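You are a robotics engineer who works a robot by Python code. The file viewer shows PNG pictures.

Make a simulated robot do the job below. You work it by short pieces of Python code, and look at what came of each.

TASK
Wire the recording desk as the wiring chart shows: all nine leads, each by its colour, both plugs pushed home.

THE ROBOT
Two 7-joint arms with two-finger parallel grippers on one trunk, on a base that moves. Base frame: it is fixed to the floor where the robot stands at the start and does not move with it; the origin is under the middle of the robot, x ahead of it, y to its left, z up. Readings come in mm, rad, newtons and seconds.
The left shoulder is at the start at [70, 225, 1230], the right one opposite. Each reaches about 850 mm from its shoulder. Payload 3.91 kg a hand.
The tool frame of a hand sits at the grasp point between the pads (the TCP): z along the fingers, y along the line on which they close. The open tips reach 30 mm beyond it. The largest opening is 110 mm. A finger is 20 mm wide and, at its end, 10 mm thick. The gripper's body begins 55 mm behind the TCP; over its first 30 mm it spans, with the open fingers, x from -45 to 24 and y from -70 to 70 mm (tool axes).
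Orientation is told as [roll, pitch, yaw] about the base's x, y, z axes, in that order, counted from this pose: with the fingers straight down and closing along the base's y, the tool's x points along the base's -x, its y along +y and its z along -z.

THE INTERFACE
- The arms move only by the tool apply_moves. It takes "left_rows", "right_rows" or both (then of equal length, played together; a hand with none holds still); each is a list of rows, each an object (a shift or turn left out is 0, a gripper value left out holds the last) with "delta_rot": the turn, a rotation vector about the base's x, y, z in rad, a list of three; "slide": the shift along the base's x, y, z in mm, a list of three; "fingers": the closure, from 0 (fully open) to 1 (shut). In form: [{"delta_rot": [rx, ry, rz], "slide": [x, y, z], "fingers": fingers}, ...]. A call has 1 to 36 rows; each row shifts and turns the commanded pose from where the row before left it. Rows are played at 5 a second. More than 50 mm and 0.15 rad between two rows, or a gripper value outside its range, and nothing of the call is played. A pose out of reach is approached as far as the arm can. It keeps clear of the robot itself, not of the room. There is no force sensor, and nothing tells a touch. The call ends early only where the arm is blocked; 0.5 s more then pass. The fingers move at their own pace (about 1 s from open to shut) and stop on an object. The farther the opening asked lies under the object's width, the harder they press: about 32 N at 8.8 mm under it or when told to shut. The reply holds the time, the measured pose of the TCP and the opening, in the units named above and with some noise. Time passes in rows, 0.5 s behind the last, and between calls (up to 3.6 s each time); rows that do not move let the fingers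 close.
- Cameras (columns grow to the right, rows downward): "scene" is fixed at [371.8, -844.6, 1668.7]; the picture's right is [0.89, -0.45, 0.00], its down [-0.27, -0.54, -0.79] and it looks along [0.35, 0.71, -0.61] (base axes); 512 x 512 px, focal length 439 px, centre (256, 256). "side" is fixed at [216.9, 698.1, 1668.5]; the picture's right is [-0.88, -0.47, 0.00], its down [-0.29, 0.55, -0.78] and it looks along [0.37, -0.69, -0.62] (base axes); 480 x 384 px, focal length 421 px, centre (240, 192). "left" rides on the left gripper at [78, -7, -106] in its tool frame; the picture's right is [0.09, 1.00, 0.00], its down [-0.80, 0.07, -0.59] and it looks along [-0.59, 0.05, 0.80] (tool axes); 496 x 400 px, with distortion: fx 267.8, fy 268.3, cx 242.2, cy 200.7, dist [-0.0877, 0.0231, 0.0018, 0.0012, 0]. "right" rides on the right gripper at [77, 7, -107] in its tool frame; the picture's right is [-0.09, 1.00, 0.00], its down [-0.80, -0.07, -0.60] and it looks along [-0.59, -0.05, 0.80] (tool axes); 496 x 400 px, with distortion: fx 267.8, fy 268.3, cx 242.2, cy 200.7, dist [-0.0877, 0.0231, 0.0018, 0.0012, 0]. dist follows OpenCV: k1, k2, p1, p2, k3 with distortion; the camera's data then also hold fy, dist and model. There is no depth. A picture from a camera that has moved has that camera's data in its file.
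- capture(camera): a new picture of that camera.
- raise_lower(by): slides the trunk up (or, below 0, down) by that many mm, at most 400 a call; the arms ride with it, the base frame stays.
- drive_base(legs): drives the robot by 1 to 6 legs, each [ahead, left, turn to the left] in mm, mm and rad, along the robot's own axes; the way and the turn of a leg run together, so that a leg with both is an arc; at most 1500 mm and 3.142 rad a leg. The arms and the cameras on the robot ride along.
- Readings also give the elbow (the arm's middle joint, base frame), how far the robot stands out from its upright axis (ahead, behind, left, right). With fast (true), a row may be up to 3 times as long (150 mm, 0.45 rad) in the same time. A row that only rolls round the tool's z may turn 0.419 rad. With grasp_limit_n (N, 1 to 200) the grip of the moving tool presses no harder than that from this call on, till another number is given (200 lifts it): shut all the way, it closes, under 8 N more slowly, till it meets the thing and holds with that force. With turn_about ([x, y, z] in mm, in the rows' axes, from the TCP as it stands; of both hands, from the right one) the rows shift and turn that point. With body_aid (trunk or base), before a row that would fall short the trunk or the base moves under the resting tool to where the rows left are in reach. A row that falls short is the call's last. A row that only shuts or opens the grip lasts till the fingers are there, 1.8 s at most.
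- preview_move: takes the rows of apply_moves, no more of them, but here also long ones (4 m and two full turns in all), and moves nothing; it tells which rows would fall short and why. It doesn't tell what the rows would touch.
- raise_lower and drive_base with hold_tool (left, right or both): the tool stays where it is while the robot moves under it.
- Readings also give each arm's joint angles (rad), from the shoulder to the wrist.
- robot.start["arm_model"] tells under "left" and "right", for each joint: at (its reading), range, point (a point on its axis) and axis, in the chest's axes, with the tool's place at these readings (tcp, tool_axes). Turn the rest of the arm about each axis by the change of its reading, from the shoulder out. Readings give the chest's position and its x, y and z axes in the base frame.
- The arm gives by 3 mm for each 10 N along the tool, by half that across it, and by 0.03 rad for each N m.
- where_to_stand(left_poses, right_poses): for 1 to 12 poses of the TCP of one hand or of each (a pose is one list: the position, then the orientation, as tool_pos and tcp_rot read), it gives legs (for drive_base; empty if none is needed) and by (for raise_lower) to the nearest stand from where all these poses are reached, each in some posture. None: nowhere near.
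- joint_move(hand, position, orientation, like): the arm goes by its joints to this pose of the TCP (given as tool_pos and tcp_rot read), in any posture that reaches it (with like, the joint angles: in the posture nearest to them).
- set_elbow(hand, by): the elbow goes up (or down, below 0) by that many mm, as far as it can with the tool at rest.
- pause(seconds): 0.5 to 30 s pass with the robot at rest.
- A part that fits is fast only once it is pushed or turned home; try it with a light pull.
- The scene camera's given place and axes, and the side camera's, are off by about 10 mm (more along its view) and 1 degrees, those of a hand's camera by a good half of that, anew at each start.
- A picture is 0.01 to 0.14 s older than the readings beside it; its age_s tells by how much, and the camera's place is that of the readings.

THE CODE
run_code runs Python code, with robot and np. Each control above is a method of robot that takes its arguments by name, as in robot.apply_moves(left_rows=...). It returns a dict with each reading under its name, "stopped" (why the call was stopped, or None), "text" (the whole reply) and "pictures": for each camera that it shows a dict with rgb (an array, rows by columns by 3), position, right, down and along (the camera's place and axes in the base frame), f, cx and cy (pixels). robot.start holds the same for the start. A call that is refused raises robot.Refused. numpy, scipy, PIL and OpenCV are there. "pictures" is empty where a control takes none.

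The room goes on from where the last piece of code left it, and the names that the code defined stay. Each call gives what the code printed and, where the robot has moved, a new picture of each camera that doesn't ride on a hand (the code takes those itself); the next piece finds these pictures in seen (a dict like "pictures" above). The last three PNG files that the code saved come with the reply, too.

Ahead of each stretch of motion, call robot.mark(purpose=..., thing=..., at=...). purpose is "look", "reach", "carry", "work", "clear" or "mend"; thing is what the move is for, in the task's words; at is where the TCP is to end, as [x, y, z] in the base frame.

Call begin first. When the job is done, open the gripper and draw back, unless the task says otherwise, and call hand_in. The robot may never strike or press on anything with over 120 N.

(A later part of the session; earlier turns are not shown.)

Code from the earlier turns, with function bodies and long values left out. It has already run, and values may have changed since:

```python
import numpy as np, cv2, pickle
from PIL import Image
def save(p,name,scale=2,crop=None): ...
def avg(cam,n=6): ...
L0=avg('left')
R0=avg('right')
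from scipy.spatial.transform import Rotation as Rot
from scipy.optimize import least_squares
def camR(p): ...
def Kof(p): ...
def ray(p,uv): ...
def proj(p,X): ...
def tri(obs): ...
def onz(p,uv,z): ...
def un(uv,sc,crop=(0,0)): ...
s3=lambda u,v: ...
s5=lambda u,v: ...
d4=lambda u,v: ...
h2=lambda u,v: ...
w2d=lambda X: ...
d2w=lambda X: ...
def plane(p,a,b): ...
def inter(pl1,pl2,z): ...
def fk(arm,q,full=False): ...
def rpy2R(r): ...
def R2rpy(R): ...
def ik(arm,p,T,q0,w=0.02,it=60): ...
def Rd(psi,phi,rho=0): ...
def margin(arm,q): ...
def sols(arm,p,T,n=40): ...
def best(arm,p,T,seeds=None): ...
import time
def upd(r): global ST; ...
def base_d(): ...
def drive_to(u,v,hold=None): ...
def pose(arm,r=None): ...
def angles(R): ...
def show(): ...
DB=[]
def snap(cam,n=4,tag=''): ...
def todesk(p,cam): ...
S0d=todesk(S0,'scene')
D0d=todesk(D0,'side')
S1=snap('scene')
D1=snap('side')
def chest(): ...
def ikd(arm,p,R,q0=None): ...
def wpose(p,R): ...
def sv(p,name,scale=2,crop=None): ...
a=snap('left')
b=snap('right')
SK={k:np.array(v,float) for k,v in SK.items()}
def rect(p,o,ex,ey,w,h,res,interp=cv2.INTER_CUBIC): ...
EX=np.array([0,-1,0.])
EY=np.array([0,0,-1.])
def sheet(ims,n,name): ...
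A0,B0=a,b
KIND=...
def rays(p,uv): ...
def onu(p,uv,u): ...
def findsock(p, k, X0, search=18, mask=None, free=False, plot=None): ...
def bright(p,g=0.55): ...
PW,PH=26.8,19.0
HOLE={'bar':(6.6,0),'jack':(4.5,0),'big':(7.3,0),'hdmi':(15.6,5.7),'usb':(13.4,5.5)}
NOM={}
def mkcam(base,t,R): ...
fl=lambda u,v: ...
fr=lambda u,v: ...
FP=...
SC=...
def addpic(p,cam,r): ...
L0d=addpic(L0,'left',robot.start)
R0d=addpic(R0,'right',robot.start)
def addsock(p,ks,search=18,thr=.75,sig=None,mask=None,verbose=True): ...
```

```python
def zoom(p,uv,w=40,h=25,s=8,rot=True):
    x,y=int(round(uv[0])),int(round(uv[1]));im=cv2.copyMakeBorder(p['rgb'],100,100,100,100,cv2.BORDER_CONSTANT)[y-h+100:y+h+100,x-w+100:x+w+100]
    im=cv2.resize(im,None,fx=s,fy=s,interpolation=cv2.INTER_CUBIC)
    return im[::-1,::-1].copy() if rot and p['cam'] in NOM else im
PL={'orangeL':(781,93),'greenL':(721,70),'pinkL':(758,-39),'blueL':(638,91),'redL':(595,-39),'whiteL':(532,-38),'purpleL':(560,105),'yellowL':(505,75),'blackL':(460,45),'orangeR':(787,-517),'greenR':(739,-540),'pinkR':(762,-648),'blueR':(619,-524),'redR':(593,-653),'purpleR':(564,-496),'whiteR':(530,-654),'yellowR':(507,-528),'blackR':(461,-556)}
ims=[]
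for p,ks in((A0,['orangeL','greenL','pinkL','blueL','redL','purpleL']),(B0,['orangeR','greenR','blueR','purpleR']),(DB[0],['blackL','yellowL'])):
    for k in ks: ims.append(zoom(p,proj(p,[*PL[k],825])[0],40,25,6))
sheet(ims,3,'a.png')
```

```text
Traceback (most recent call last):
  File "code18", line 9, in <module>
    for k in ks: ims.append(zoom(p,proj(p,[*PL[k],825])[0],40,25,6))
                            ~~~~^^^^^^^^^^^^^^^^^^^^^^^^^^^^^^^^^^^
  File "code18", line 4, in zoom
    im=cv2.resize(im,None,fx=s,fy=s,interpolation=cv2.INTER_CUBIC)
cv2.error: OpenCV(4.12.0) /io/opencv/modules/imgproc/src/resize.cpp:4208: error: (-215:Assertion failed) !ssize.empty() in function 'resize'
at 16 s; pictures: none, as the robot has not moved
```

```python
def findsock(p,k,X0,search=18,mask=None,free=False):
    res=.5;im=rect(p,X0,EX,EY,2*search+36,2*search+26,res).astype(np.float32).min(2)
    gx,gy=np.meshgrid((np.arange(68)-33.5)*res,(np.arange(48)-23.5)*res);a,b=HOLE[KIND[k]]
    hole=(gx**2+gy**2<a*a/4) if b==0 else (abs(gx)<a/2)&(abs(gy)<b/2)
    T=cv2.GaussianBlur((((abs(gx)<PW/2)&(abs(gy)<PH/2))&~hole).astype(np.float32),(0,0),1.5)
    m=cv2.matchTemplate(im,T,cv2.TM_CCOEFF_NORMED);_,sc,_,loc=cv2.minMaxLoc(m)
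    X=X0+EX*(loc[0]-(m.shape[1]-1)/2)*res+EY*(loc[1]-(m.shape[0]-1)/2)*res
    c=proj(p,[X+EX*i*17+EY*j*13 for i in(-1,1) for j in(-1,1)]);x0,y0=np.floor(c.min(0)).astype(int)-3;x1,y1=np.ceil(c.max(0)).astype(int)+4
    H,W=p['rgb'].shape[:2]
    if x0<0 or y0<0 or x1>W or y1>H: return None
    ss=4;gx,gy=np.meshgrid((np.arange((x1-x0)*ss)+.5)/ss-.5+x0,(np.arange((y1-y0)*ss)+.5)/ss-.5+y0)
    Q=onu(p,np.c_[gx.ravel(),gy.ravel()],X[0])-X;qx=(Q@EX).reshape(gx.shape);qy=(Q@EY).reshape(gx.shape)
    px=np.linalg.norm(Q[1]-Q[0])
    dn=lambda A:A.reshape(A.shape[0]//ss,ss,A.shape[1]//ss,ss).mean((1,3))
    I=p['rgb'][y0:y1,x0:x1].astype(float).mean(2)
    w=(abs(dn(qx))<16)&(dn(qy)<12.5)&(dn(qy)>-10.8)
    if mask is not None: w&=mask[y0:y1,x0:x1]
    if w.sum()<20: return None
    con=max(10,np.percentile(I[w],90)-np.percentile(I[w],10))
    S=lambda d:np.clip(.5+d/(1.5*px),0,1)
    def f(t):
        x=qx-t[0];y=qy-t[1];aa,bb,pw,ph=(a,b,PW,PH) if not free else t[3:7]
        pl=S(pw/2-abs(x))*S(ph/2-abs(y));ho=S(aa/2-np.hypot(x,y)) if b==0 else S(aa/2-abs(x))*S(bb/2-abs(y))
        pl=dn(cv2.GaussianBlur(pl,(0,0),t[2]*ss));ho=dn(cv2.GaussianBlur(ho,(0,0),t[2]*ss))
        A=np.stack([pl[w],ho[w],np.ones(w.sum()),(pl*dn(x))[w],(pl*dn(y))[w]],1);co=np.linalg.lstsq(A,I[w],rcond=None)[0]
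        return (A@co-I[w])/con*100
    t0=np.array([0,0,.7]+([a,b,PW,PH] if free else []))+1e-3;d=np.array([3,3,.55]+([2]*4 if free else []))
    r=least_squares(f,t0,bounds=(t0-d,t0+d),loss='soft_l1',f_scale=8,jac='3-point',max_nfev=25)
    Xf=X+EX*r.x[0]+EY*r.x[1]
    return dict(X=Xf,uv=proj(p,Xf)[0],sc=sc,rms=np.sqrt(np.mean(r.fun**2)),t=r.x)
S0d['obs']={};D0d['obs']={}
addsock(S0d,SK,10,.8);addsock(D0d,SK,8,.69,.4)
ims=[]
for p,ks in((A0,['orangeL','greenL','pinkL','blueL','redL']),(B0,['orangeR','greenR','blueR']),(DB[0],['blackL','yellowL','purpleL']),(DB[1],['whiteR'])):
    for k in ks: ims.append(zoom(p,proj(p,[*PL[k],820])[0],40,25,6))
sheet(ims,3,'a.png')
```

```text
scene cam_pow [ 0.  -2.5  5.8] 0.91 9.9 
scene cam_vid [ 0.  -3.5  6.2] 0.9 8.9 
scene drive [ 0.  -2.6  5.7] 0.92 9.0 
scene scr_pow [ 0.  -4.7  6.5] 0.93 11.2 
scene scr_vid [ 0.  -1.8  6.7] 0.94 11.0 
scene mic [ 0.  -2.6  8.6] 0.94 13.5 
scene spk [ 0.  -3.5  9.2] 0.95 10.6 
scene p1 [0.  0.5 2.6] 0.89 14.0 
scene p2 [0.  1.3 2.7] 0.9 12.7 
scene p3 [0.  1.1 3.1] 0.88 14.7 
scene r1 [ 0.  -1.6  4.6] 0.87 16.4 
scene r2 [ 0.  -1.9  4.8] 0.89 13.3 
scene r3 [ 0.  -1.9  5.2] 0.9 15.6 
scene r4 [ 0.  -1.9  5.4] 0.9 16.1 
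scene r5 [ 0.  -0.4  5.9] 0.88 15.2 
scene m1 [ 0.  -3.7  6.7] 0.91 15.0 
scene m2 [ 0.  -2.4  7.1] 0.93 15.0 
scene m3 [ 0.  -1.9  7.4] 0.92 15.0 
side cam_pow [ 0.  -2.6  1.4] 0.92 12.6 
side cam_vid [ 0.  -1.9  1.1] 0.69 18.8 REJ
side drive [ 0.  -2.9 -2.7] 0.91 12.3 
side scr_pow [ 0.  -4.8 -4.7] 0.87 12.5 
side scr_vid [ 0.  -1.2 -5.7] 0.86 11.4 
side mic [ 0.  -1.8 -6.9] 0.88 12.7 
side p1 [ 0.  -2.7  0.2] 0.88 16.5 
side p2 [ 0.  -1.9 -0.6] 0.87 16.1 
side p3 [ 0.  -1.3 -1.7] 0.88 15.4 
side r1 [ 0.  -3.7 -2. ] 0.82 18.0 
side r2 [ 0.  -2.  -3.1] 0.8 18.4 
side r3 [ 0.  -1.7 -4.1] 0.74 18.2 
side r4 [ 0.  -3.2 -5. ] 0.7 17.6 
side r5 [ 0.  -1.2 -5.9] 0.73 15.7 
Traceback (most recent call last):
  File "code19", line 36, in <module>
    for k in ks: ims.append(zoom(p,proj(p,[*PL[k],820])[0],40,25,6))
                            ~~~~^^^^^^^^^^^^^^^^^^^^^^^^^^^^^^^^^^^
  File "code18", line 4, in zoom
    im=cv2.resize(im,None,fx=s,fy=s,interpolation=cv2.INTER_CUBIC)
cv2.error: OpenCV(4.12.0) /io/opencv/modules/imgproc/src/resize.cpp:4208: error: (-215:Assertion failed) !ssize.empty() in function 'resize'
at 16 s; pictures: none, as the robot has not moved
```

```python
def inpic(p,X,m=12):
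    c=(np.array(X)-p['position'])@camR(p)
    if c[2]<20 or np.hypot(c[0],c[1])/c[2]>1.45: return False
    uv=proj(p,X)[0];H,W=p['rgb'].shape[:2];return m<uv[0]<W-m and m<uv[1]<H-m
ims=[]
for p,ks in((A0,['orangeL','greenL','pinkL','blueL','redL']),(B0,['orangeR','greenR','blueR']),(DB[0],['blackL','yellowL','purpleL']),(DB[1],['whiteR','blackR'])):
    for k in ks:
        if inpic(p,[*PL[k],820],-5): ims.append(zoom(p,proj(p,[*PL[k],820])[0],40,25,6))
        else: print(k,'out')
sheet(ims,3,'a.png')
```

```text
blueL out
redL out
blueR out
at 16 s; pictures: a.png
```

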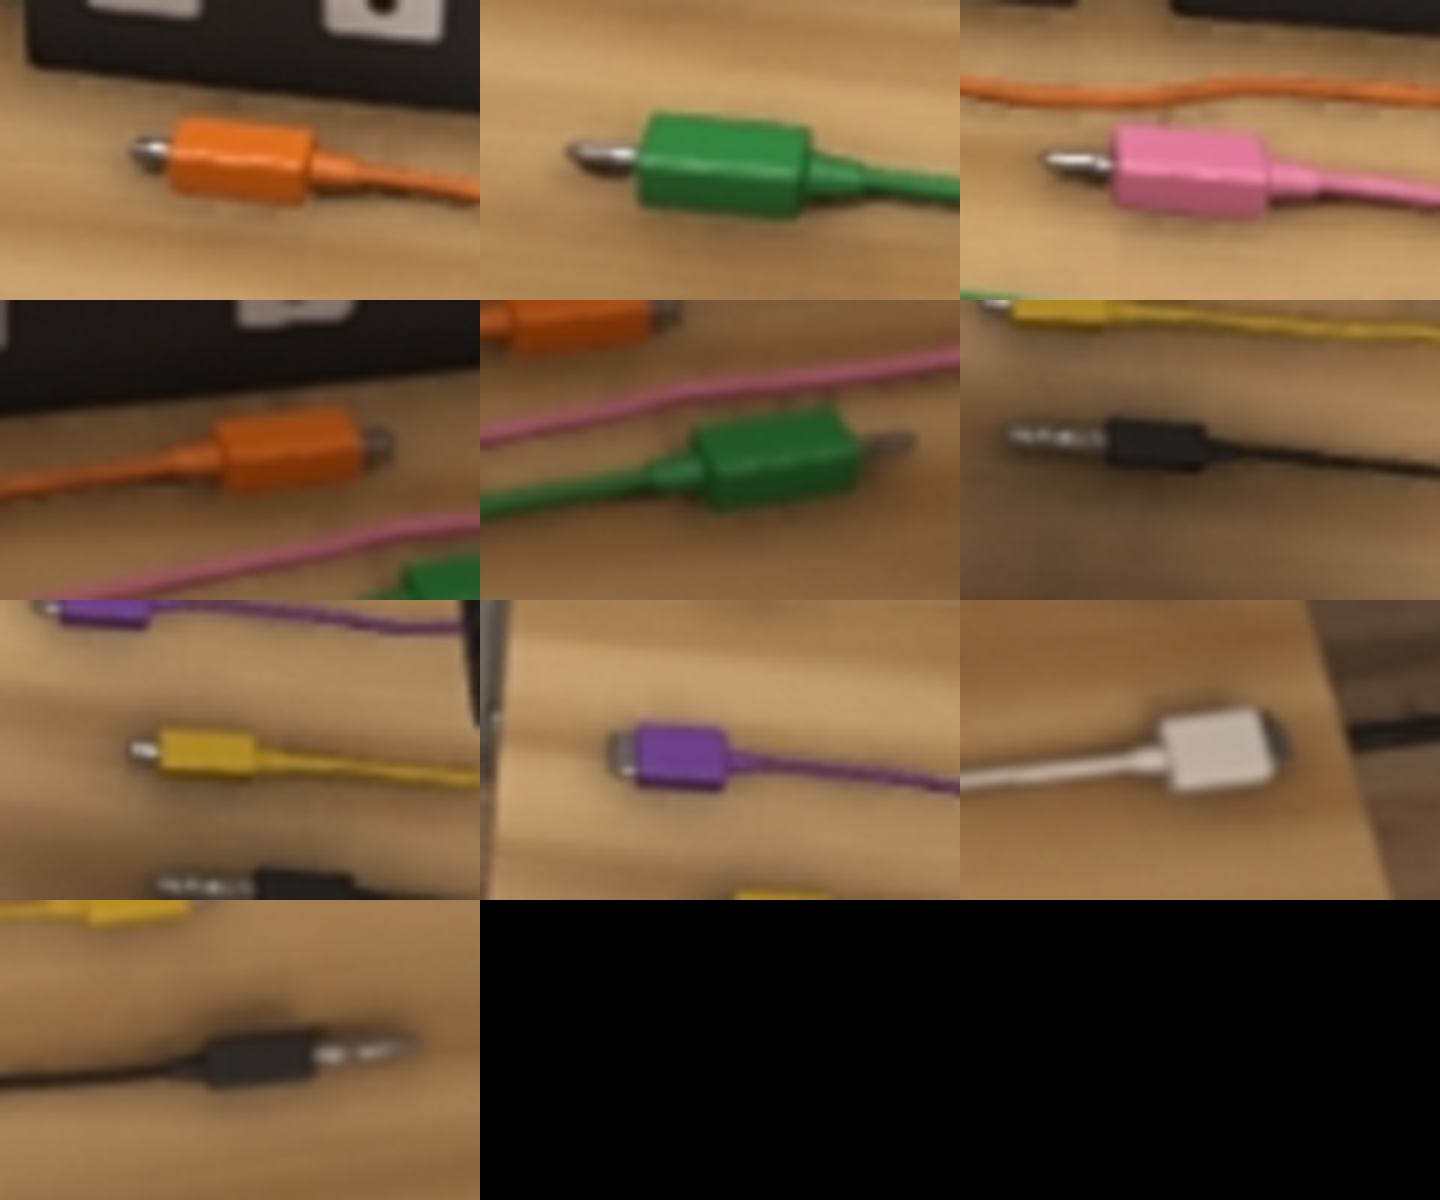

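```python
from scipy.spatial import ConvexHull
COL={'orange':'bar','red':'bar','yellow':'bar','green':'jack','pink':'jack','black':'big','blue':'hdmi','purple':'hdmi','white':'usb'}
# body length,width,height, pin length, pin w, pin h(0 round)
DIM={'bar':[30,14,12,10,5.5,0],'jack':[30,14,12,14,3.5,0],'big':[30,14,12,29,6.3,0],'hdmi':[28,22,12,9,14,4.5],'usb':[30,22,12,11,12,4.5]}
def parts(dim):
    Lb,Wb,Hb,Lp,pw,ph=dim;an=np.linspace(0,2*np.pi,12,endpoint=False)
    ring=lambda x,r:np.c_[np.full(12,x),r*np.cos(an),r*np.sin(an)]
    rc=lambda x,w,h:np.array([[x,i*w/2,j*h/2] for i in(-1,1) for j in(-1,1)])
    pin=np.vstack([ring(Lb/2,pw/2),ring(Lb/2+Lp-2,pw/2),ring(Lb/2+Lp,pw/4)]) if ph==0 else np.vstack([rc(Lb/2,pw,ph),rc(Lb/2+Lp-1.5,pw,ph),rc(Lb/2+Lp,pw-2,ph-2)])
    boot=np.vstack([ring(-Lb/2,3.7),ring(-Lb/2-10,2.7)]);cab=np.vstack([ring(-Lb/2-10,2),ring(-Lb/2-18,2)])
    h=np.array([Lb,Wb,Hb])/2;faces=[]
    for ax in range(3):
        for s in(-1,1):
            o=[i for i in range(3) if i!=ax];P=np.zeros((4,3));P[:,ax]=s*h[ax]
            P[:,o[0]]=np.array([-1,1,1,-1])*h[o[0]];P[:,o[1]]=np.array([-1,-1,1,1])*h[o[1]]
            n=np.zeros(3);n[ax]=s;faces.append((P,n))
    return pin,boot,cab,faces
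def cover(uv,gx,gy,px):
    try: eq=ConvexHull(uv).equations
    except Exception: return np.zeros_like(gx)
    d=(eq[:,0,None,None]*gx+eq[:,1,None,None]*gy+eq[:,2,None,None]).max(0)
    return np.clip(.5-d/px,0,1)
def layers(p,c,R,dim,gx,gy,px):
    pin,boot,cab,faces=parts(dim);pr=lambda P:proj(p,P@R.T+c);e=R.T@(p['position']-c)
    body=cover(pr(np.vstack([f[0] for f in faces])),gx,gy,px)
    fs=[cover(pr(P),gx,gy,px) if (e-P.mean(0))@n>0 else np.zeros_like(gx) for P,n in faces]
    tot=np.sum(fs,0)+1e-9;fs=[f/tot*body for f in fs]
    cp=cover(pr(pin),gx,gy,px);cb=cover(pr(np.vstack([boot])),gx,gy,px);cb=np.maximum(cb,cover(pr(cab),gx,gy,px))
    if e[0]>dim[0]/2: fs=[f*(1-cp) for f in fs]
    else: cp=cp*(1-body)
    if e[0]<-dim[0]/2: fs=[f*(1-cb) for f in fs]
    else: cb=cb*(1-body)
    return fs+[cb,cp]
def fitplug(p,posef,t0,bound,dimf,wl=0.35,mask=None,sig=None,vis=None,pad=5):
    c,R=posef(t0);dim=dimf(t0);pin,boot,cab,faces=parts(dim)
    uv=proj(p,np.vstack([pin,boot]+[f[0] for f in faces])@R.T+c);H,W=p['rgb'].shape[:2]
    x0,y0=np.maximum(np.floor(uv.min(0)).astype(int)-pad-3,0);x1,y1=np.minimum(np.ceil(uv.max(0)).astype(int)+pad+4,[W,H])
    ss=2;gx,gy=np.meshgrid((np.arange((x1-x0)*ss)+.5)/ss-.5+x0,(np.arange((y1-y0)*ss)+.5)/ss-.5+y0)
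    dn=lambda A:A.reshape(A.shape[0]//ss,ss,A.shape[1]//ss,ss).mean((1,3))
    I=p['rgb'][y0:y1,x0:x1].astype(float)
    eq=ConvexHull(uv).equations;d=dn((eq[:,0,None,None]*gx+eq[:,1,None,None]*gy+eq[:,2,None,None]).max(0));w=d<pad
    if mask is not None: w&=mask[y0:y1,x0:x1]
    bg=np.median(I[w&(d>pad-2.5)],0);bg/=np.linalg.norm(bg);M=np.eye(3)-(1-wl)*np.outer(bg,bg)
    sg=sig or {'left':.7,'right':.95}.get(p['cam'],.45)
    X=(dn(gx)-(x0+x1)/2)/20;Y=(dn(gy)-(y0+y1)/2)/20
    def f(t,ret=False):
        c,R=posef(t);ls=[dn(cv2.GaussianBlur(l,(0,0),sg*ss)) for l in layers(p,c,R,dimf(t),gx,gy,1.2/ss)]
        b=1-np.sum(ls,0);al=1-b-ls[-1];A=np.stack(ls+[b,b*X,b*Y],-1)
        Aw=A[w];mean=np.median(I[w&(al>.7)],0) if (w&(al>.7)).any() else I[w].mean(0)
        lam=.3;pri=np.zeros((A.shape[-1],3));pri[:7]=mean;pri[7]=110
        reg=np.diag([lam]*8+[1e-6]*3);co=np.linalg.solve(Aw.T@Aw+reg,Aw.T@I[w]+reg@pri)
        if ret: return A@co
        return ((Aw@co-I[w])@M).ravel()
    t0=np.array(t0,float);bound=np.array(bound,float)
    r=least_squares(lambda z:f(t0+z),np.zeros(len(t0)),bounds=(-bound,bound),loss='soft_l1',f_scale=6,jac=lambda z:np.stack([(f(t0+z+e*.05)-f(t0+z-e*.05))/.1 for e in np.eye(len(t0))],1),max_nfev=20,xtol=1e-3,ftol=1e-4)
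    t=t0+r.x
    if vis is not None:
        s=8;im=cv2.resize(I.astype(np.uint8),None,fx=s,fy=s,interpolation=cv2.INTER_CUBIC);c,R=posef(t);pin,boot,cab,faces=parts(dimf(t));e=R.T@(p['position']-c)
        for P in [pin,boot]+[P for P,n in faces if (e-P.mean(0))@n>0]:
            u=(proj(p,P@R.T+c)-[x0,y0]+.5)*s-.5;cv2.polylines(im,[cv2.convexHull(u.round().astype(np.int32))],True,(0,255,255),1)
        vis.append(im[::-1,::-1].copy() if p['cam'] in NOM else im)
    return t,np.sqrt(np.mean(r.fun**2))
def tile(ims,n,name,w=400,h=280):
    out=[]
    for im in ims:
        s=min(w/im.shape[1],h/im.shape[0]);im=cv2.resize(im,None,fx=s,fy=s,interpolation=cv2.INTER_AREA if s<1 else cv2.INTER_LINEAR);o=np.zeros((h,w,3),np.uint8);o[:im.shape[0],:im.shape[1]]=im[:h,:w];out.append(o)
    sheet(out,n,name)
def colmask(rgb,col):
    hsv=cv2.cvtColor(rgb,cv2.COLOR_RGB2HSV).astype(int);h,s,v=hsv[...,0],hsv[...,1],hsv[...,2]
    return {'orange':(h>6)&(h<16)&(s>190),'red':((h<6)|(h>174))&(s>150),'yellow':(h>19)&(h<30)&(s>175),'green':(h>45)&(h<85)&(s>80),'pink':(h>155)&(h<178)&(s>60)&(s<170)&(v>90),'black':(v<60),'blue':(h>100)&(h<122)&(s>90),'purple':(h>125)&(h<150)&(s>80),'white':(s<55)&(v>140)}[col]
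def coarse(p,col,X,rad=22):
    res=.5;im=rect(p,X,[0,-1,0],[-1,0,0],2*rad+40,2*rad+40,res,cv2.INTER_LINEAR);m=cv2.GaussianBlur(colmask(im,col).astype(np.float32),(0,0),6/res)
    b=int(20/res);m[:b]=0;m[-b:]=0;m[:,:b]=0;m[:,-b:]=0
    _,sc,_,loc=cv2.minMaxLoc(m);n=(m.shape[0]-1)/2
    return np.array(X)+np.array([-(loc[1]-n)*res,-(loc[0]-n)*res,0]),sc
Rz=lambda d:Rot.from_euler('z',d,degrees=True).as_matrix()
def lying(p,k,X,yaw,vis=None,free=False,rad=22,mask=None):
    col=k[:-1];dim=DIM[COL[col]]
    if rad: 
        X,sc=coarse(p,col,X,rad)
        if sc<.35: return None
    z=X[2]
    posef=lambda t:(np.array([t[0],t[1],z]),Rz(t[2]))
    if free: t,e=fitplug(p,posef,[X[0],X[1],yaw]+dim[:4],[5,5,15,5,5,4,6],lambda t:list(t[3:7])+dim[4:],vis=vis,wl=1 if col=='black' else .35,mask=mask)
    else: t,e=fitplug(p,posef,[X[0],X[1],yaw],[6,6,20],lambda t:dim,vis=vis,wl=1 if col=='black' else .35,mask=mask)
    return np.array([t[0],t[1],z]),t[2:],e
vis=[];t=time.time()
for p,ks in((A0,['orangeL','greenL','pinkL']),(B0,['orangeR','greenR','pinkR']),(DB[0],['blackL','yellowL','purpleL','blueL']),(DB[1],['whiteR','blackR','blueR','purpleR','redR','yellowR'])):
    for k in ks: print(k,lying(p,k,[*PL[k],816],90 if k[-1]=='L' else -90,vis,True))
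print(time.time()-t);tile(vis,4,'a.png')
```

```text
orangeL (array([781.059,  92.017, 816.   ]), array([89.851, 29.918, 14.108,  8.742,  9.998]), np.float64(6.993950054717341))
greenL (array([720.263,  68.353, 816.   ]), array([90.47 , 29.433, 13.009,  9.18 , 12.634]), np.float64(6.423848794088343))
pinkL (array([756.079, -37.17 , 816.   ]), array([90.068, 29.75 , 14.006,  8.295, 13.083]), np.float64(8.884537949684171))
orangeR (array([ 788.061, -527.752,  816.   ]), array([-90.801,  30.599,  14.832,   8.546,   9.655]), np.float64(4.261862237974831))
greenR (array([ 738.586, -552.156,  816.   ]), array([-89.144,  30.19 ,  14.432,   8.697,  13.512]), np.float64(5.065635220316932))
pinkR (array([ 761.404, -660.344,  816.   ]), array([-91.438,  30.596,  14.174,   8.796,  13.642]), np.float64(3.7594105666186444))
blackL (array([460.375,  57.028, 816.   ]), array([88.672, 30.896, 12.973, 10.605, 27.737]), np.float64(8.402301207819212))
yellowL (array([502.658,  84.027, 816.   ]), array([90.025, 32.426, 13.113,  8.669,  7.526]), np.float64(4.484125483078216))
purpleL (array([556.09 , 116.989, 816.   ]), array([90.226, 30.191, 19.849,  9.609, 10.476]), np.float64(4.032769142470639))
blueL (array([638.41 ,  88.338, 816.   ]), array([88.075, 29.479, 20.107,  9.484,  9.336]), np.float64(5.288219238416659))
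whiteR (array([ 527.87 , -659.541,  816.   ]), array([-90.538,  31.573,  20.926,   9.889,   8.922]), np.float64(3.2278320984442397))
blackR (array([ 459.264, -561.04 ,  816.   ]), array([-89.027,  32.515,  14.264,  11.753,  30.154]), np.float64(9.608864835967033))
blueR (array([ 618.189, -528.74 ,  816.   ]), array([-92.339,  30.09 ,  19.239,  11.401,   9.008]), np.float64(3.085447389230225))
purpleR (array([ 562.437, -500.154,  816.   ]), array([-89.561,  30.25 ,  19.639,  13.397,   9.508]), np.float64(3.688372065501901))
redR (array([ 590.523, -659.213,  816.   ]), array([-91.043,  30.327,  12.836,  11.445,  11.375]), np.float64(2.4624292959820004))
yellowR (array([ 503.548, -532.047,  816.   ]), array([-90.726,  30.127,  12.508,  15.565,   8.352]), np.float64(3.683356058979938))
12.915864706039429
at 16 s; pictures: a.png
```

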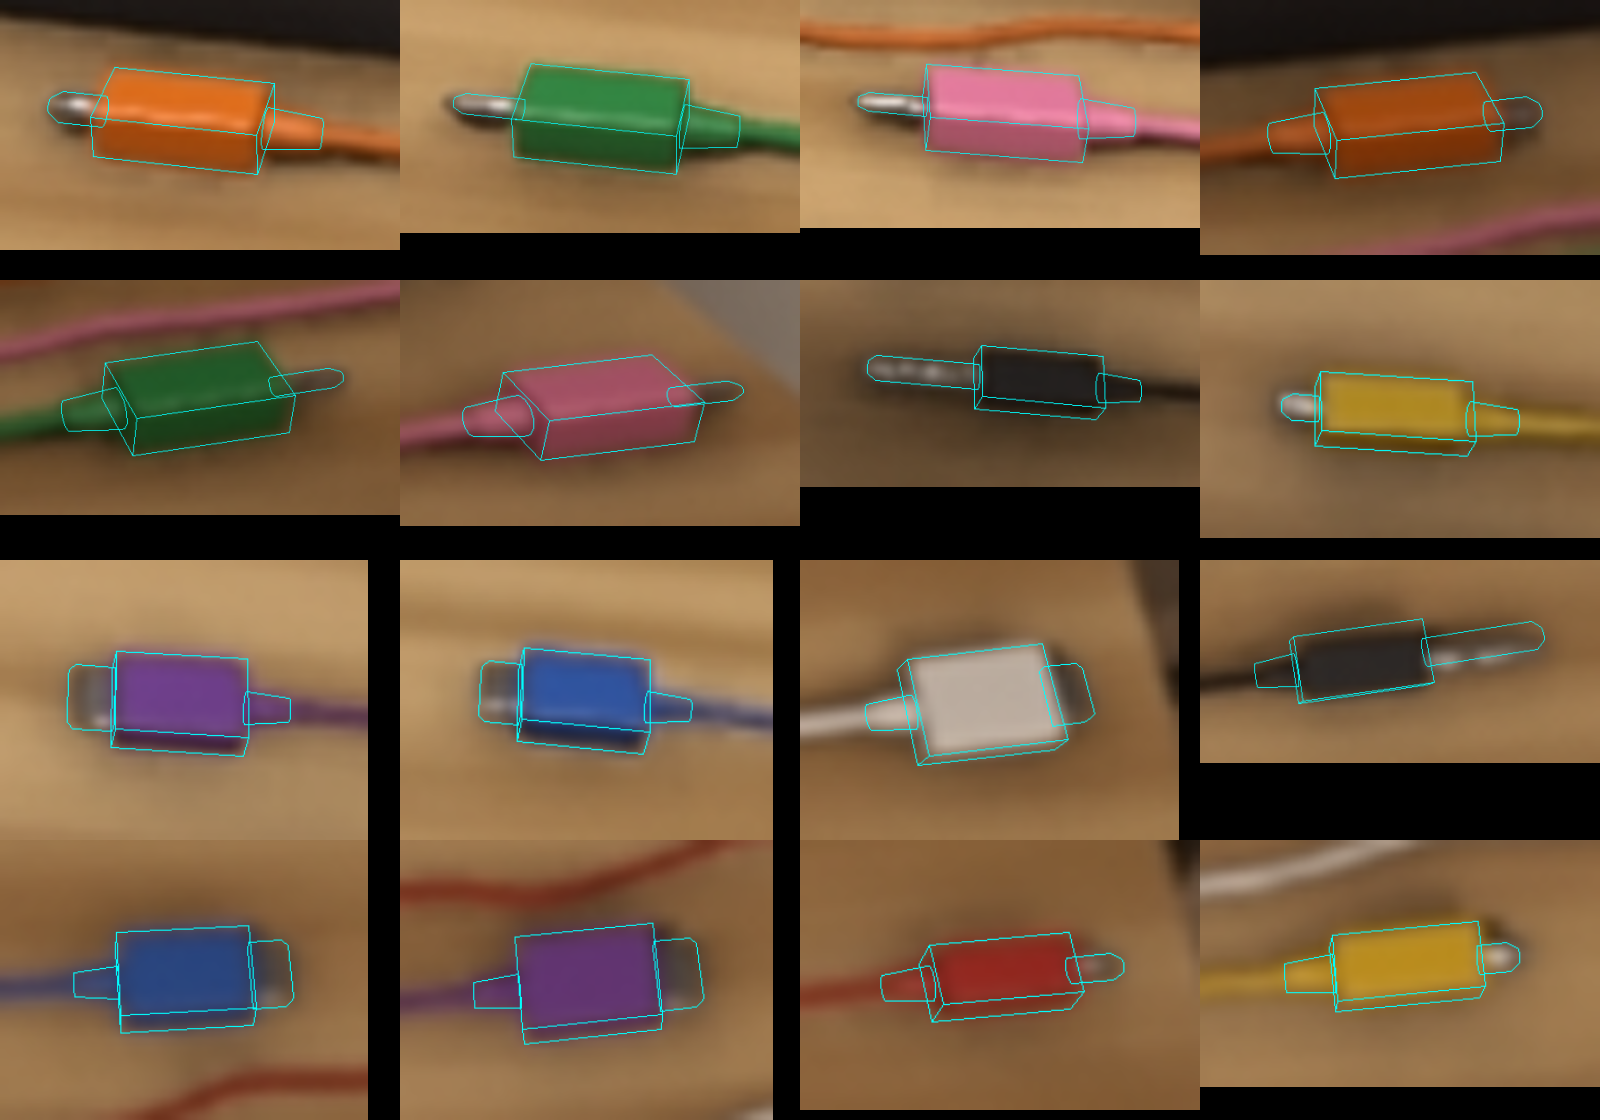

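```python
DIM={'bar':[30,13.3,9.6,10,5.5,0],'jack':[30,13.3,9.6,13.5,3.5,0],'big':[30,13.3,9.6,29,6.3,0],'hdmi':[30,20,9.6,9.5,14,4.5],'usb':[30,20,9.6,11,12,4.5]}
PL.update({'purpleL':(556,115),'yellowL':(503,82),'blackL':(460,55)})
def addplugs(p,ks,z,sig,vis=None,rad=22,mask=None):
    for k in ks:
        if not inpic(p,[*PL[k][:2],z],8): continue
        o=lying(p,k,[*PL[k][:2],z],90 if k[-1]=='L' else -90,vis,rad=rad,mask=mask)
        if o is None: print('miss',p['cam'],k);continue
        p['obs'][k]=(proj(p,o[0])[0],sig*(2 if k[:-1] in('black',) else 1));p.setdefault('yaw',{})[k]=o[1][0]
vis=[]
addplugs(A0,['orangeL','greenL','pinkL'],816,.25,vis);addplugs(B0,['orangeR','greenR','pinkR'],816,.25,vis)
addplugs(DB[0],['blackL','yellowL','purpleL','blueL','greenL'],816,.25,vis)
addplugs(DB[1],[k for k in PL if k[-1]=='R']+['pinkL','redL'],816,.25,vis)
addplugs(L0d,['purpleL'],816,.25,vis)
addplugs(R0d,['blackR','yellowR','whiteR','purpleR','redR','blueR','whiteL','redL','pinkL'],816,.25,vis)
S1['rgb0']=1
addplugs(S1,PL,826,.3,vis);addplugs(D1,PL,822,.3,vis)
for k in S1['obs']: S0d['obs'][k]=S1['obs'][k]
for k in D1['obs']: D0d['obs'][k]=D1['obs'][k]
tile(vis,9,'a.png',180,130)
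```

```text
at 16 s; pictures: a.png
```

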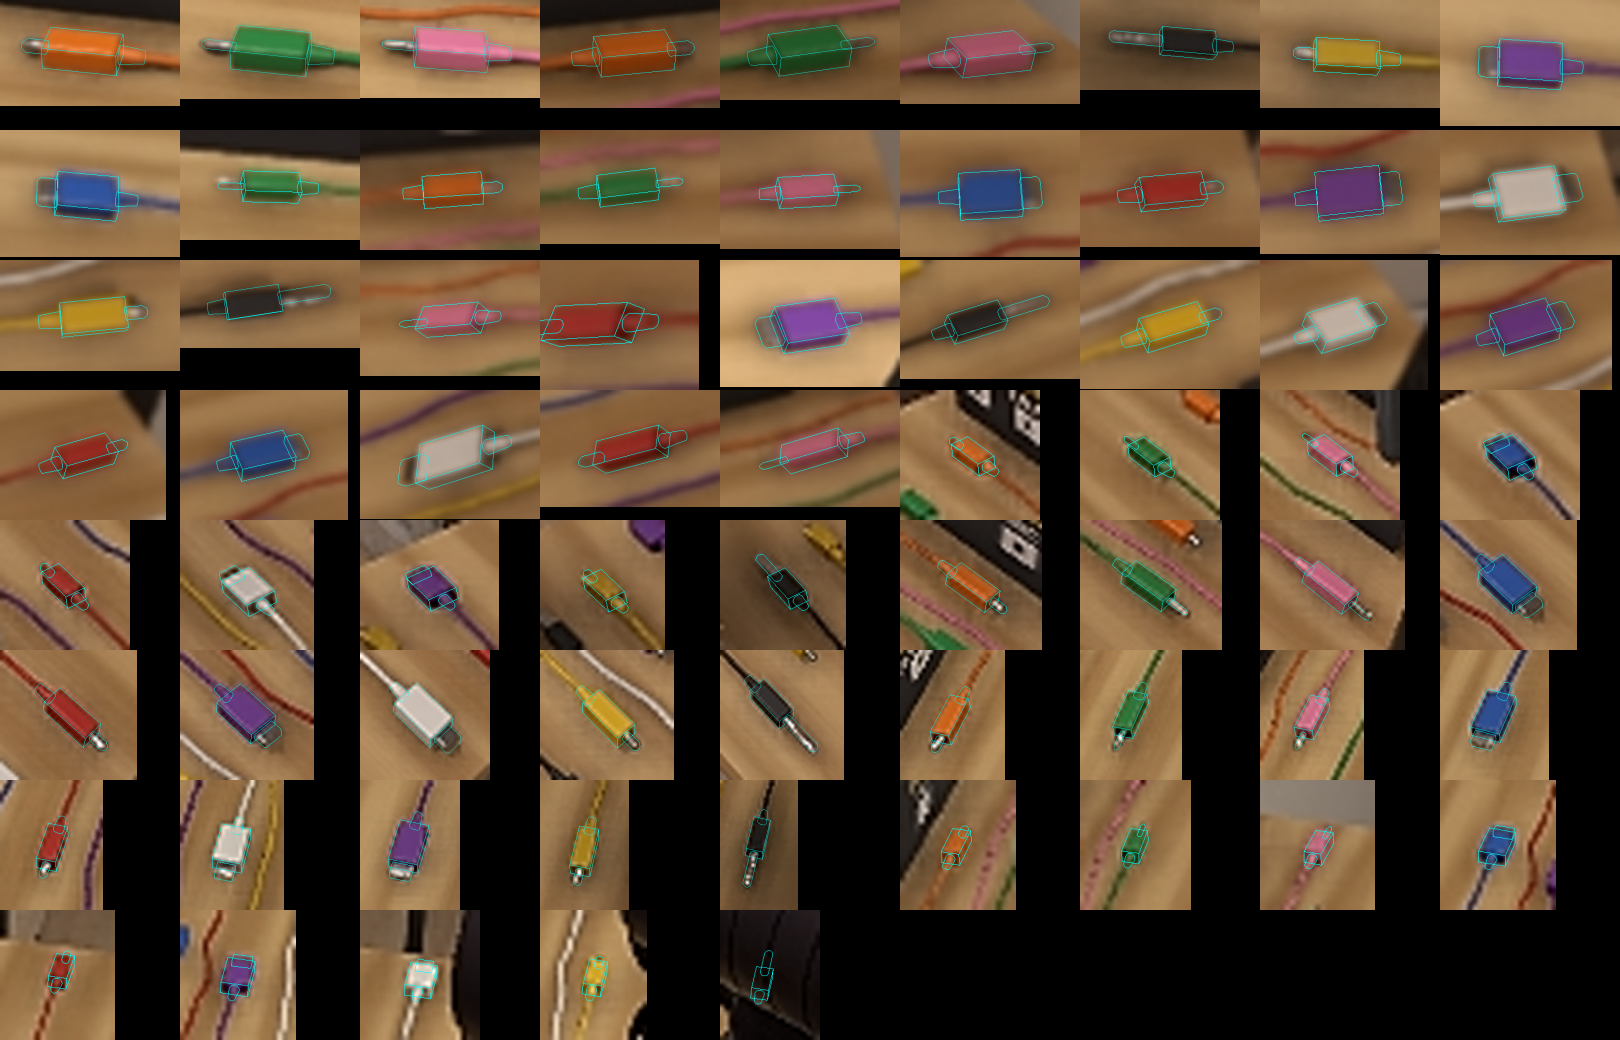

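```python
for k in('blackR','yellowR'): D0d['obs'].pop(k,None)
DB[1]['obs'].pop('redL',None)
UP=['cam_pow','cam_vid','drive','scr_pow','scr_vid','mic','spk']
RV=lambda r:Rot.from_rotvec(r).as_matrix()
LG=lambda R:Rot.from_matrix(R).as_rotvec()
PAR={}
def par(k,v):
    if k not in PAR: PAR[k]=np.array(v,float).ravel()
def campose(p,P):
    if p['cam'] in NOM:
        m=P['m_'+p['cam']];t,Rm=NOM[p['cam']];d=P['t%d'%p['i']]
        tp=p['tp']+d[:3];tR=RV(d[3:]/1000)@p['tR']
        return tp+tR@(t+m[:3]),tR@RV(m[3:]/1000)@Rm,tp,tR
    d=P['c_'+p['cam']];return p['raw'][0]+d[:3],RV(d[3:]/1000)@p['raw'][1],None,None
def land(k,P):
    if k in SK: return P['s_'+k]
    return np.r_[P['p_'+k],P['zp']]
SIGT=dict(p=.8,r=2.,cp=.8,cr=2.)
def BA(verbose=True,pics=None):
    pics=pics or [p for p in DB if p['cam'] in NOM and p.get('obs')]+[S0d,D0d]
    for c in NOM: par('m_'+c,np.zeros(6));par('n_'+c,np.zeros(6))
    for c in('scene','side'): par('c_'+c,np.zeros(6))
    for k in SK: par('s_'+k,SK[k])
    for k in PL: par('p_'+k,PL[k][:2])
    par('zp',[820]);par('line',[811,845,850,970,0]);par('grip',[9,30,22,-55,28,52])
    for p in pics:
        if p['cam'] in NOM: par('t%d'%p['i'],np.zeros(6))
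    keys=[k for k in PAR if k[0]!='t' or any(p['cam'] in NOM and 't%d'%p['i']==k for p in pics)];sl={};n=0
    for k in keys: sl[k]=slice(n,n+len(PAR[k]));n+=len(PAR[k])
    blocks=[]
    def picres(p):
        ks=list(p['obs']);uv=np.array([p['obs'][k][0] for k in ks]);sg=np.array([p['obs'][k][1] for k in ks])[:,None]
        def f(P):
            t,R,tp,tR=campose(p,P);r=((proj(mkcam(p,t,R),[land(k,P) for k in ks])-uv)/sg).ravel()
            r=np.sign(r)*np.sqrt(2*4*(np.sqrt(1+r*r/4)-1))
            if tp is None: return r
            d=P['t%d'%p['i']];nn=P['n_'+p['cam']];t0,Rm=NOM[p['cam']];k_=p.get('loose',1)
            return np.r_[r,d[:3]/SIGT['p']/k_,d[3:]/SIGT['r']/k_,(tp+tR@(t0+nn[:3])-p['raw'][0])/SIGT['cp']/k_,LG(tR@RV(nn[3:]/1000)@Rm@p['raw'][1].T)*1000/SIGT['cr']/k_]
        deps=(['m_'+p['cam'],'n_'+p['cam'],'t%d'%p['i']] if p['cam'] in NOM else ['c_'+p['cam']])+['s_'+k if k in SK else 'p_'+k for k in ks]+['zp']
        return f,deps
    for p in pics: blocks.append(picres(p))
    def gripres(cam):
        def f(P):
            m=P['m_'+cam];t,Rm=NOM[cam];c=mkcam(A0,t+m[:3],RV(m[3:]/1000)@Rm);w,tz,sx,sz,y1,y2=P['grip'];r=[]
            for s in(-1,1):
                r+=list(((proj(c,[[w,55*s,tz],[-w,55*s,tz]])-FP[cam][s][:2])/.7).ravel())
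                d=rays(c,FP[cam][s][2:]);X=c['position']+d*((55*s-c['position'][1])/d[:,1])[:,None];r+=list((X[:,0]-[w,-w])/.7)
            r+=list(((proj(c,[[sx,y,sz] for y in(-y2,-y1,y1,y2)])-SC[cam])/.35).ravel())
            return np.r_[r,m[:3]/6,m[3:]/12,P['n_'+cam][:3]/.4,P['n_'+cam][3:]/2]
        return f,['m_'+cam,'n_'+cam,'grip']
    for c in NOM: blocks.append(gripres(c))
    blocks.append((lambda P:np.r_[(P['grip']-[9.5,30,22,-55,28,52])/[1,1,5,10,10,10],P['c_scene']/[15,15,15,20,20,20],P['c_side']/[15,15,15,20,20,20]],['grip','c_scene','c_side']))
    def sres(k):
        up=int(k in UP)
        return (lambda P:np.array([(P['s_'+k][0]-P['line'][up]-P['line'][4]/1000*(P['s_'+k][1]+250))/.15,(P['s_'+k][2]-P['line'][2+up])/.1])),['s_'+k,'line']
    for k in SK: blocks.append(sres(k))
    for k in PL: blocks.append(((lambda P,k=k:(P['p_'+k]-PL[k][:2])/100),['p_'+k]))
    for it in range(12):
        H=np.eye(n)*1e-6;g=np.zeros(n);cost=0
        for f,deps in blocks:
            r=f(PAR);cost+=r@r;idx=[];J=[]
            for k in deps:
                for i in range(len(PAR[k])):
                    PAR[k][i]+=1e-3;J.append((f(PAR)-r)/1e-3);PAR[k][i]-=1e-3;idx.append(sl[k].start+i)
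            J=np.array(J).T;H[np.ix_(idx,idx)]+=J.T@J;g[idx]+=J.T@r
        dx=-np.linalg.solve(H,g)*(1 if it>3 else .6)
        for k in keys: PAR[k]+=dx[sl[k]]
        if np.abs(dx).max()<.02: break
    sd=np.sqrt(np.diag(np.linalg.inv(H)))
    for k in SK: SK[k]=PAR['s_'+k].copy()
    for p in pics:
        t,R,tp,tR=campose(p,PAR);p['position']=t;p['right'],p['down'],p['along']=R.T;p['vp'],p['vR']=tp,tR
    if verbose:
        print('it',it,'cost',round(cost),'n',sum(len(f(PAR)) for f,_ in blocks)-n)
        for k in ['m_left','m_right','c_scene','c_side','zp','line','grip']: print(k,PAR[k].round(2),sd[sl[k]].round(2))
    if verbose>1:
        for p in pics:
            e=np.array([proj(p,land(k,PAR))[0]-p['obs'][k][0] for k in p['obs']]);print(p['cam'],p.get('i'),len(e),'rms',np.sqrt((e**2).mean()).round(2),PAR['t%d'%p['i']].round(1) if p['cam'] in NOM else '',[(k,x.round(1)) for k,x in zip(p['obs'],e) if abs(x).max()>.7])
BA(2)
for k in SK: print(k,SK[k].round(1),end='; ')
print()
for k in PL: print(k,PAR['p_'+k].round(1),end='; ')
```

```text
it 5 cost 91 n 294
m_left [-8.59  1.68 -0.87  8.98 -4.25 -6.25] [0.3  0.18 0.93 1.24 2.48 1.24]
m_right [-3.53  4.21  6.46 -0.84 -9.05 -6.84] [0.28 0.24 0.93 1.04 2.35 1.23]
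c_scene [  4.67   4.21 -13.32  -0.07  -2.46  -1.79] [2.1  1.45 2.26 1.25 2.15 1.32]
c_side [ 0.62  3.35 -0.42 -6.86  4.    7.57] [2.63 1.52 2.74 1.55 2.65 1.35]
zp [824.32] [1.05]
line [815.22 850.19 848.14 968.28  -2.69] [1.05 1.04 1.02 0.93 1.28]
grip [  9.12  29.19  21.91 -62.32  25.59  46.61] [0.13 0.81 0.76 1.05 0.38 0.68]
left 0 5 rms 0.09 [ 0.1  0.1  1.2 -0.6 -0.3 -0.3] []
right 1 17 rms 0.13 [-0.1  0.4 -0.3  0.2  0.1 -0. ] []
left 4 13 rms 0.04 [-0.5 -0.1 -0.8 -0.9  1.2 -1.1] []
right 5 11 rms 0.04 [-0.4  0.3 -1.7 -0.3 -1.1 -0.9] []
left 6 1 rms 0.05 [-0.3  0.9 -0.2 -0.3 -1.   0.1] []
right 7 9 rms 0.15 [-0.2  0.  -0.4  1.1 -1.6  0.6] []
scene None 36 rms 0.09  []
side None 29 rms 0.09  []
cam_pow [849.2 115.6 968.3]; cam_vid [849.4  55.5 968.3]; drive [849.7 -59.4 968.3]; scr_pow [ 850.1 -209.3  968.3]; scr_vid [ 850.3 -279.8  968.3]; mic [ 850.7 -449.6  968.3]; spk [ 851.2 -604.9  968.3]; p1 [814.2 120.5 848.1]; p2 [814.4  65.5 848.2]; p3 [814.5  10.5 848.1]; r1 [814.8 -79.5 848.2]; r2 [ 814.9 -139.5  848.1]; r3 [ 815.1 -199.5  848.1]; r4 [ 815.3 -259.5  848.1]; r5 [ 815.4 -319.6  848.1]; m1 [ 815.7 -449.8  848.1]; m2 [ 816.  -529.9  848.1]; m3 [ 816.2 -610.   848.1]; 
orangeL [785.7  89.5]; greenL [725.4  65.9]; pinkL [762.  -38.7]; blueL [644.8  86.9]; redL [598.2 -41.3]; whiteL [535.2 -40.9]; purpleL [563.1 114.8]; yellowL [510.5  82.7]; blackL [469.   54.9]; orangeR [ 789.8 -519.9]; greenR [ 741.5 -543.4]; pinkR [ 764.6 -648.8]; blueR [ 623.3 -522.5]; redR [ 597.2 -650.8]; purpleR [ 568.6 -495. ]; whiteR [ 536.2 -651.1]; yellowR [ 511.3 -526.6]; blackR [ 467.4 -555.2];
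at 16 s; pictures: none, as the robot has not moved
```

```python
def mount(cam):
    m=PAR['m_'+cam];t,Rm=NOM[cam];return t+m[:3],RV(m[3:]/1000)@Rm
def onx(c,uv,x):
    d=rays(c,uv);return c['position']+d*((x-c['position'][0])/d[:,0])[:,None]
cl=mkcam(A0,*mount('left'));cr=mkcam(A0,*mount('right'))
print(onx(cl,[fl(428,97),fl(378,93),fl(325,155),fl(283,163),fl(200,250),fl(135,315)],9.5).round(1))
print(onx(cr,[fr(1006,74),fr(1052,72),fr(1110,143),fr(1150,152),fr(1310,350)],9.5).round(1))
print(onx(cl,[fl(122,336),fl(1322,424),fl(1455,598)],22).round(1),onx(cr,[fr(72,435),fr(1297,366),fr(1440,562),fr(1335,352),fr(1390,425)],22).round(1))
# outline of the hand in the side picture, hand upright at the earlier stand
D1c=mkcam(D1,D0d['position'],camR(D0d));S1c=mkcam(S1,S0d['position'],camR(S0d))
def drawhand(c,tp,tR,crop,s=6):
    im=c['rgb'][crop[1]:crop[3],crop[0]:crop[2]];im=cv2.resize(((im/255.)**.6*255).astype(np.uint8),None,fx=s,fy=s,interpolation=cv2.INTER_CUBIC)
    for lo,hi in BOX(110):
        P=np.array([[x,y,z] for x in(lo[0],hi[0]) for y in(lo[1],hi[1]) for z in(lo[2],hi[2])]);u=((proj(c,P@tR.T+tp)-crop[:2]+.5)*s).astype(int)
        for i in range(8):
            for b in(1,2,4):
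                if not i&b: cv2.line(im,tuple(u[i]),tuple(u[i|b]),(0,255,0),1)
    return im
def BOX(g):
    h=g/2;B=[]
    for s in(-1,1):
        for (z0,z1,t) in((8,30,10),(-55,8,16)): B.append(([-10,min(s*h,s*(h+t)),z0],[10,max(s*h,s*(h+t)),z1]))
    B+=[([-45,-56,-85],[24,56,-55]),([-50,-52,-125],[32,52,-85]),([-62,-45,-200],[45,45,-125]),([66,-25,-140],[102,25,-98])]
    return B
Image.fromarray(np.hstack([drawhand(D1c,DB[0]['vp'],DB[0]['vR'],(270,150,410,320),5),drawhand(S1c,DB[1]['vp'],DB[1]['vR'],(180,140,320,310),5)])).save('a.png')
Image.fromarray(np.hstack([drawhand(D0d,L0d['vp'],L0d['vR'],(250,214,400,384),5),drawhand(S0d,R0d['vp'],R0d['vR'],(30,185,180,355),5)])).save('b.png')
```

```text
[[  9.5 -55.2  28.8]
 [  9.5 -64.4  28.9]
 [  9.5 -63.7   4. ]
 [  9.5 -68.8   0.5]
 [  9.5 -68.5 -23.7]
 [  9.5 -68.9 -37.5]]
[[  9.5  55.   28.8]
 [  9.5  63.1  28.4]
 [  9.5  63.8   3.5]
 [  9.5  68.5   0.3]
 [  9.5  68.8 -41.1]]
[[ 22.  -55.  -54.9]
 [ 22.   55.6 -54.3]
 [ 22.   55.3 -73.2]] [[ 22.  -54.5 -54.8]
 [ 22.   55.4 -54.5]
 [ 22.   55.2 -72.8]
 [ 22.   59.5 -53.2]
 [ 22.   59.2 -61.3]]
at 16 s; pictures: a.png, b.png
```

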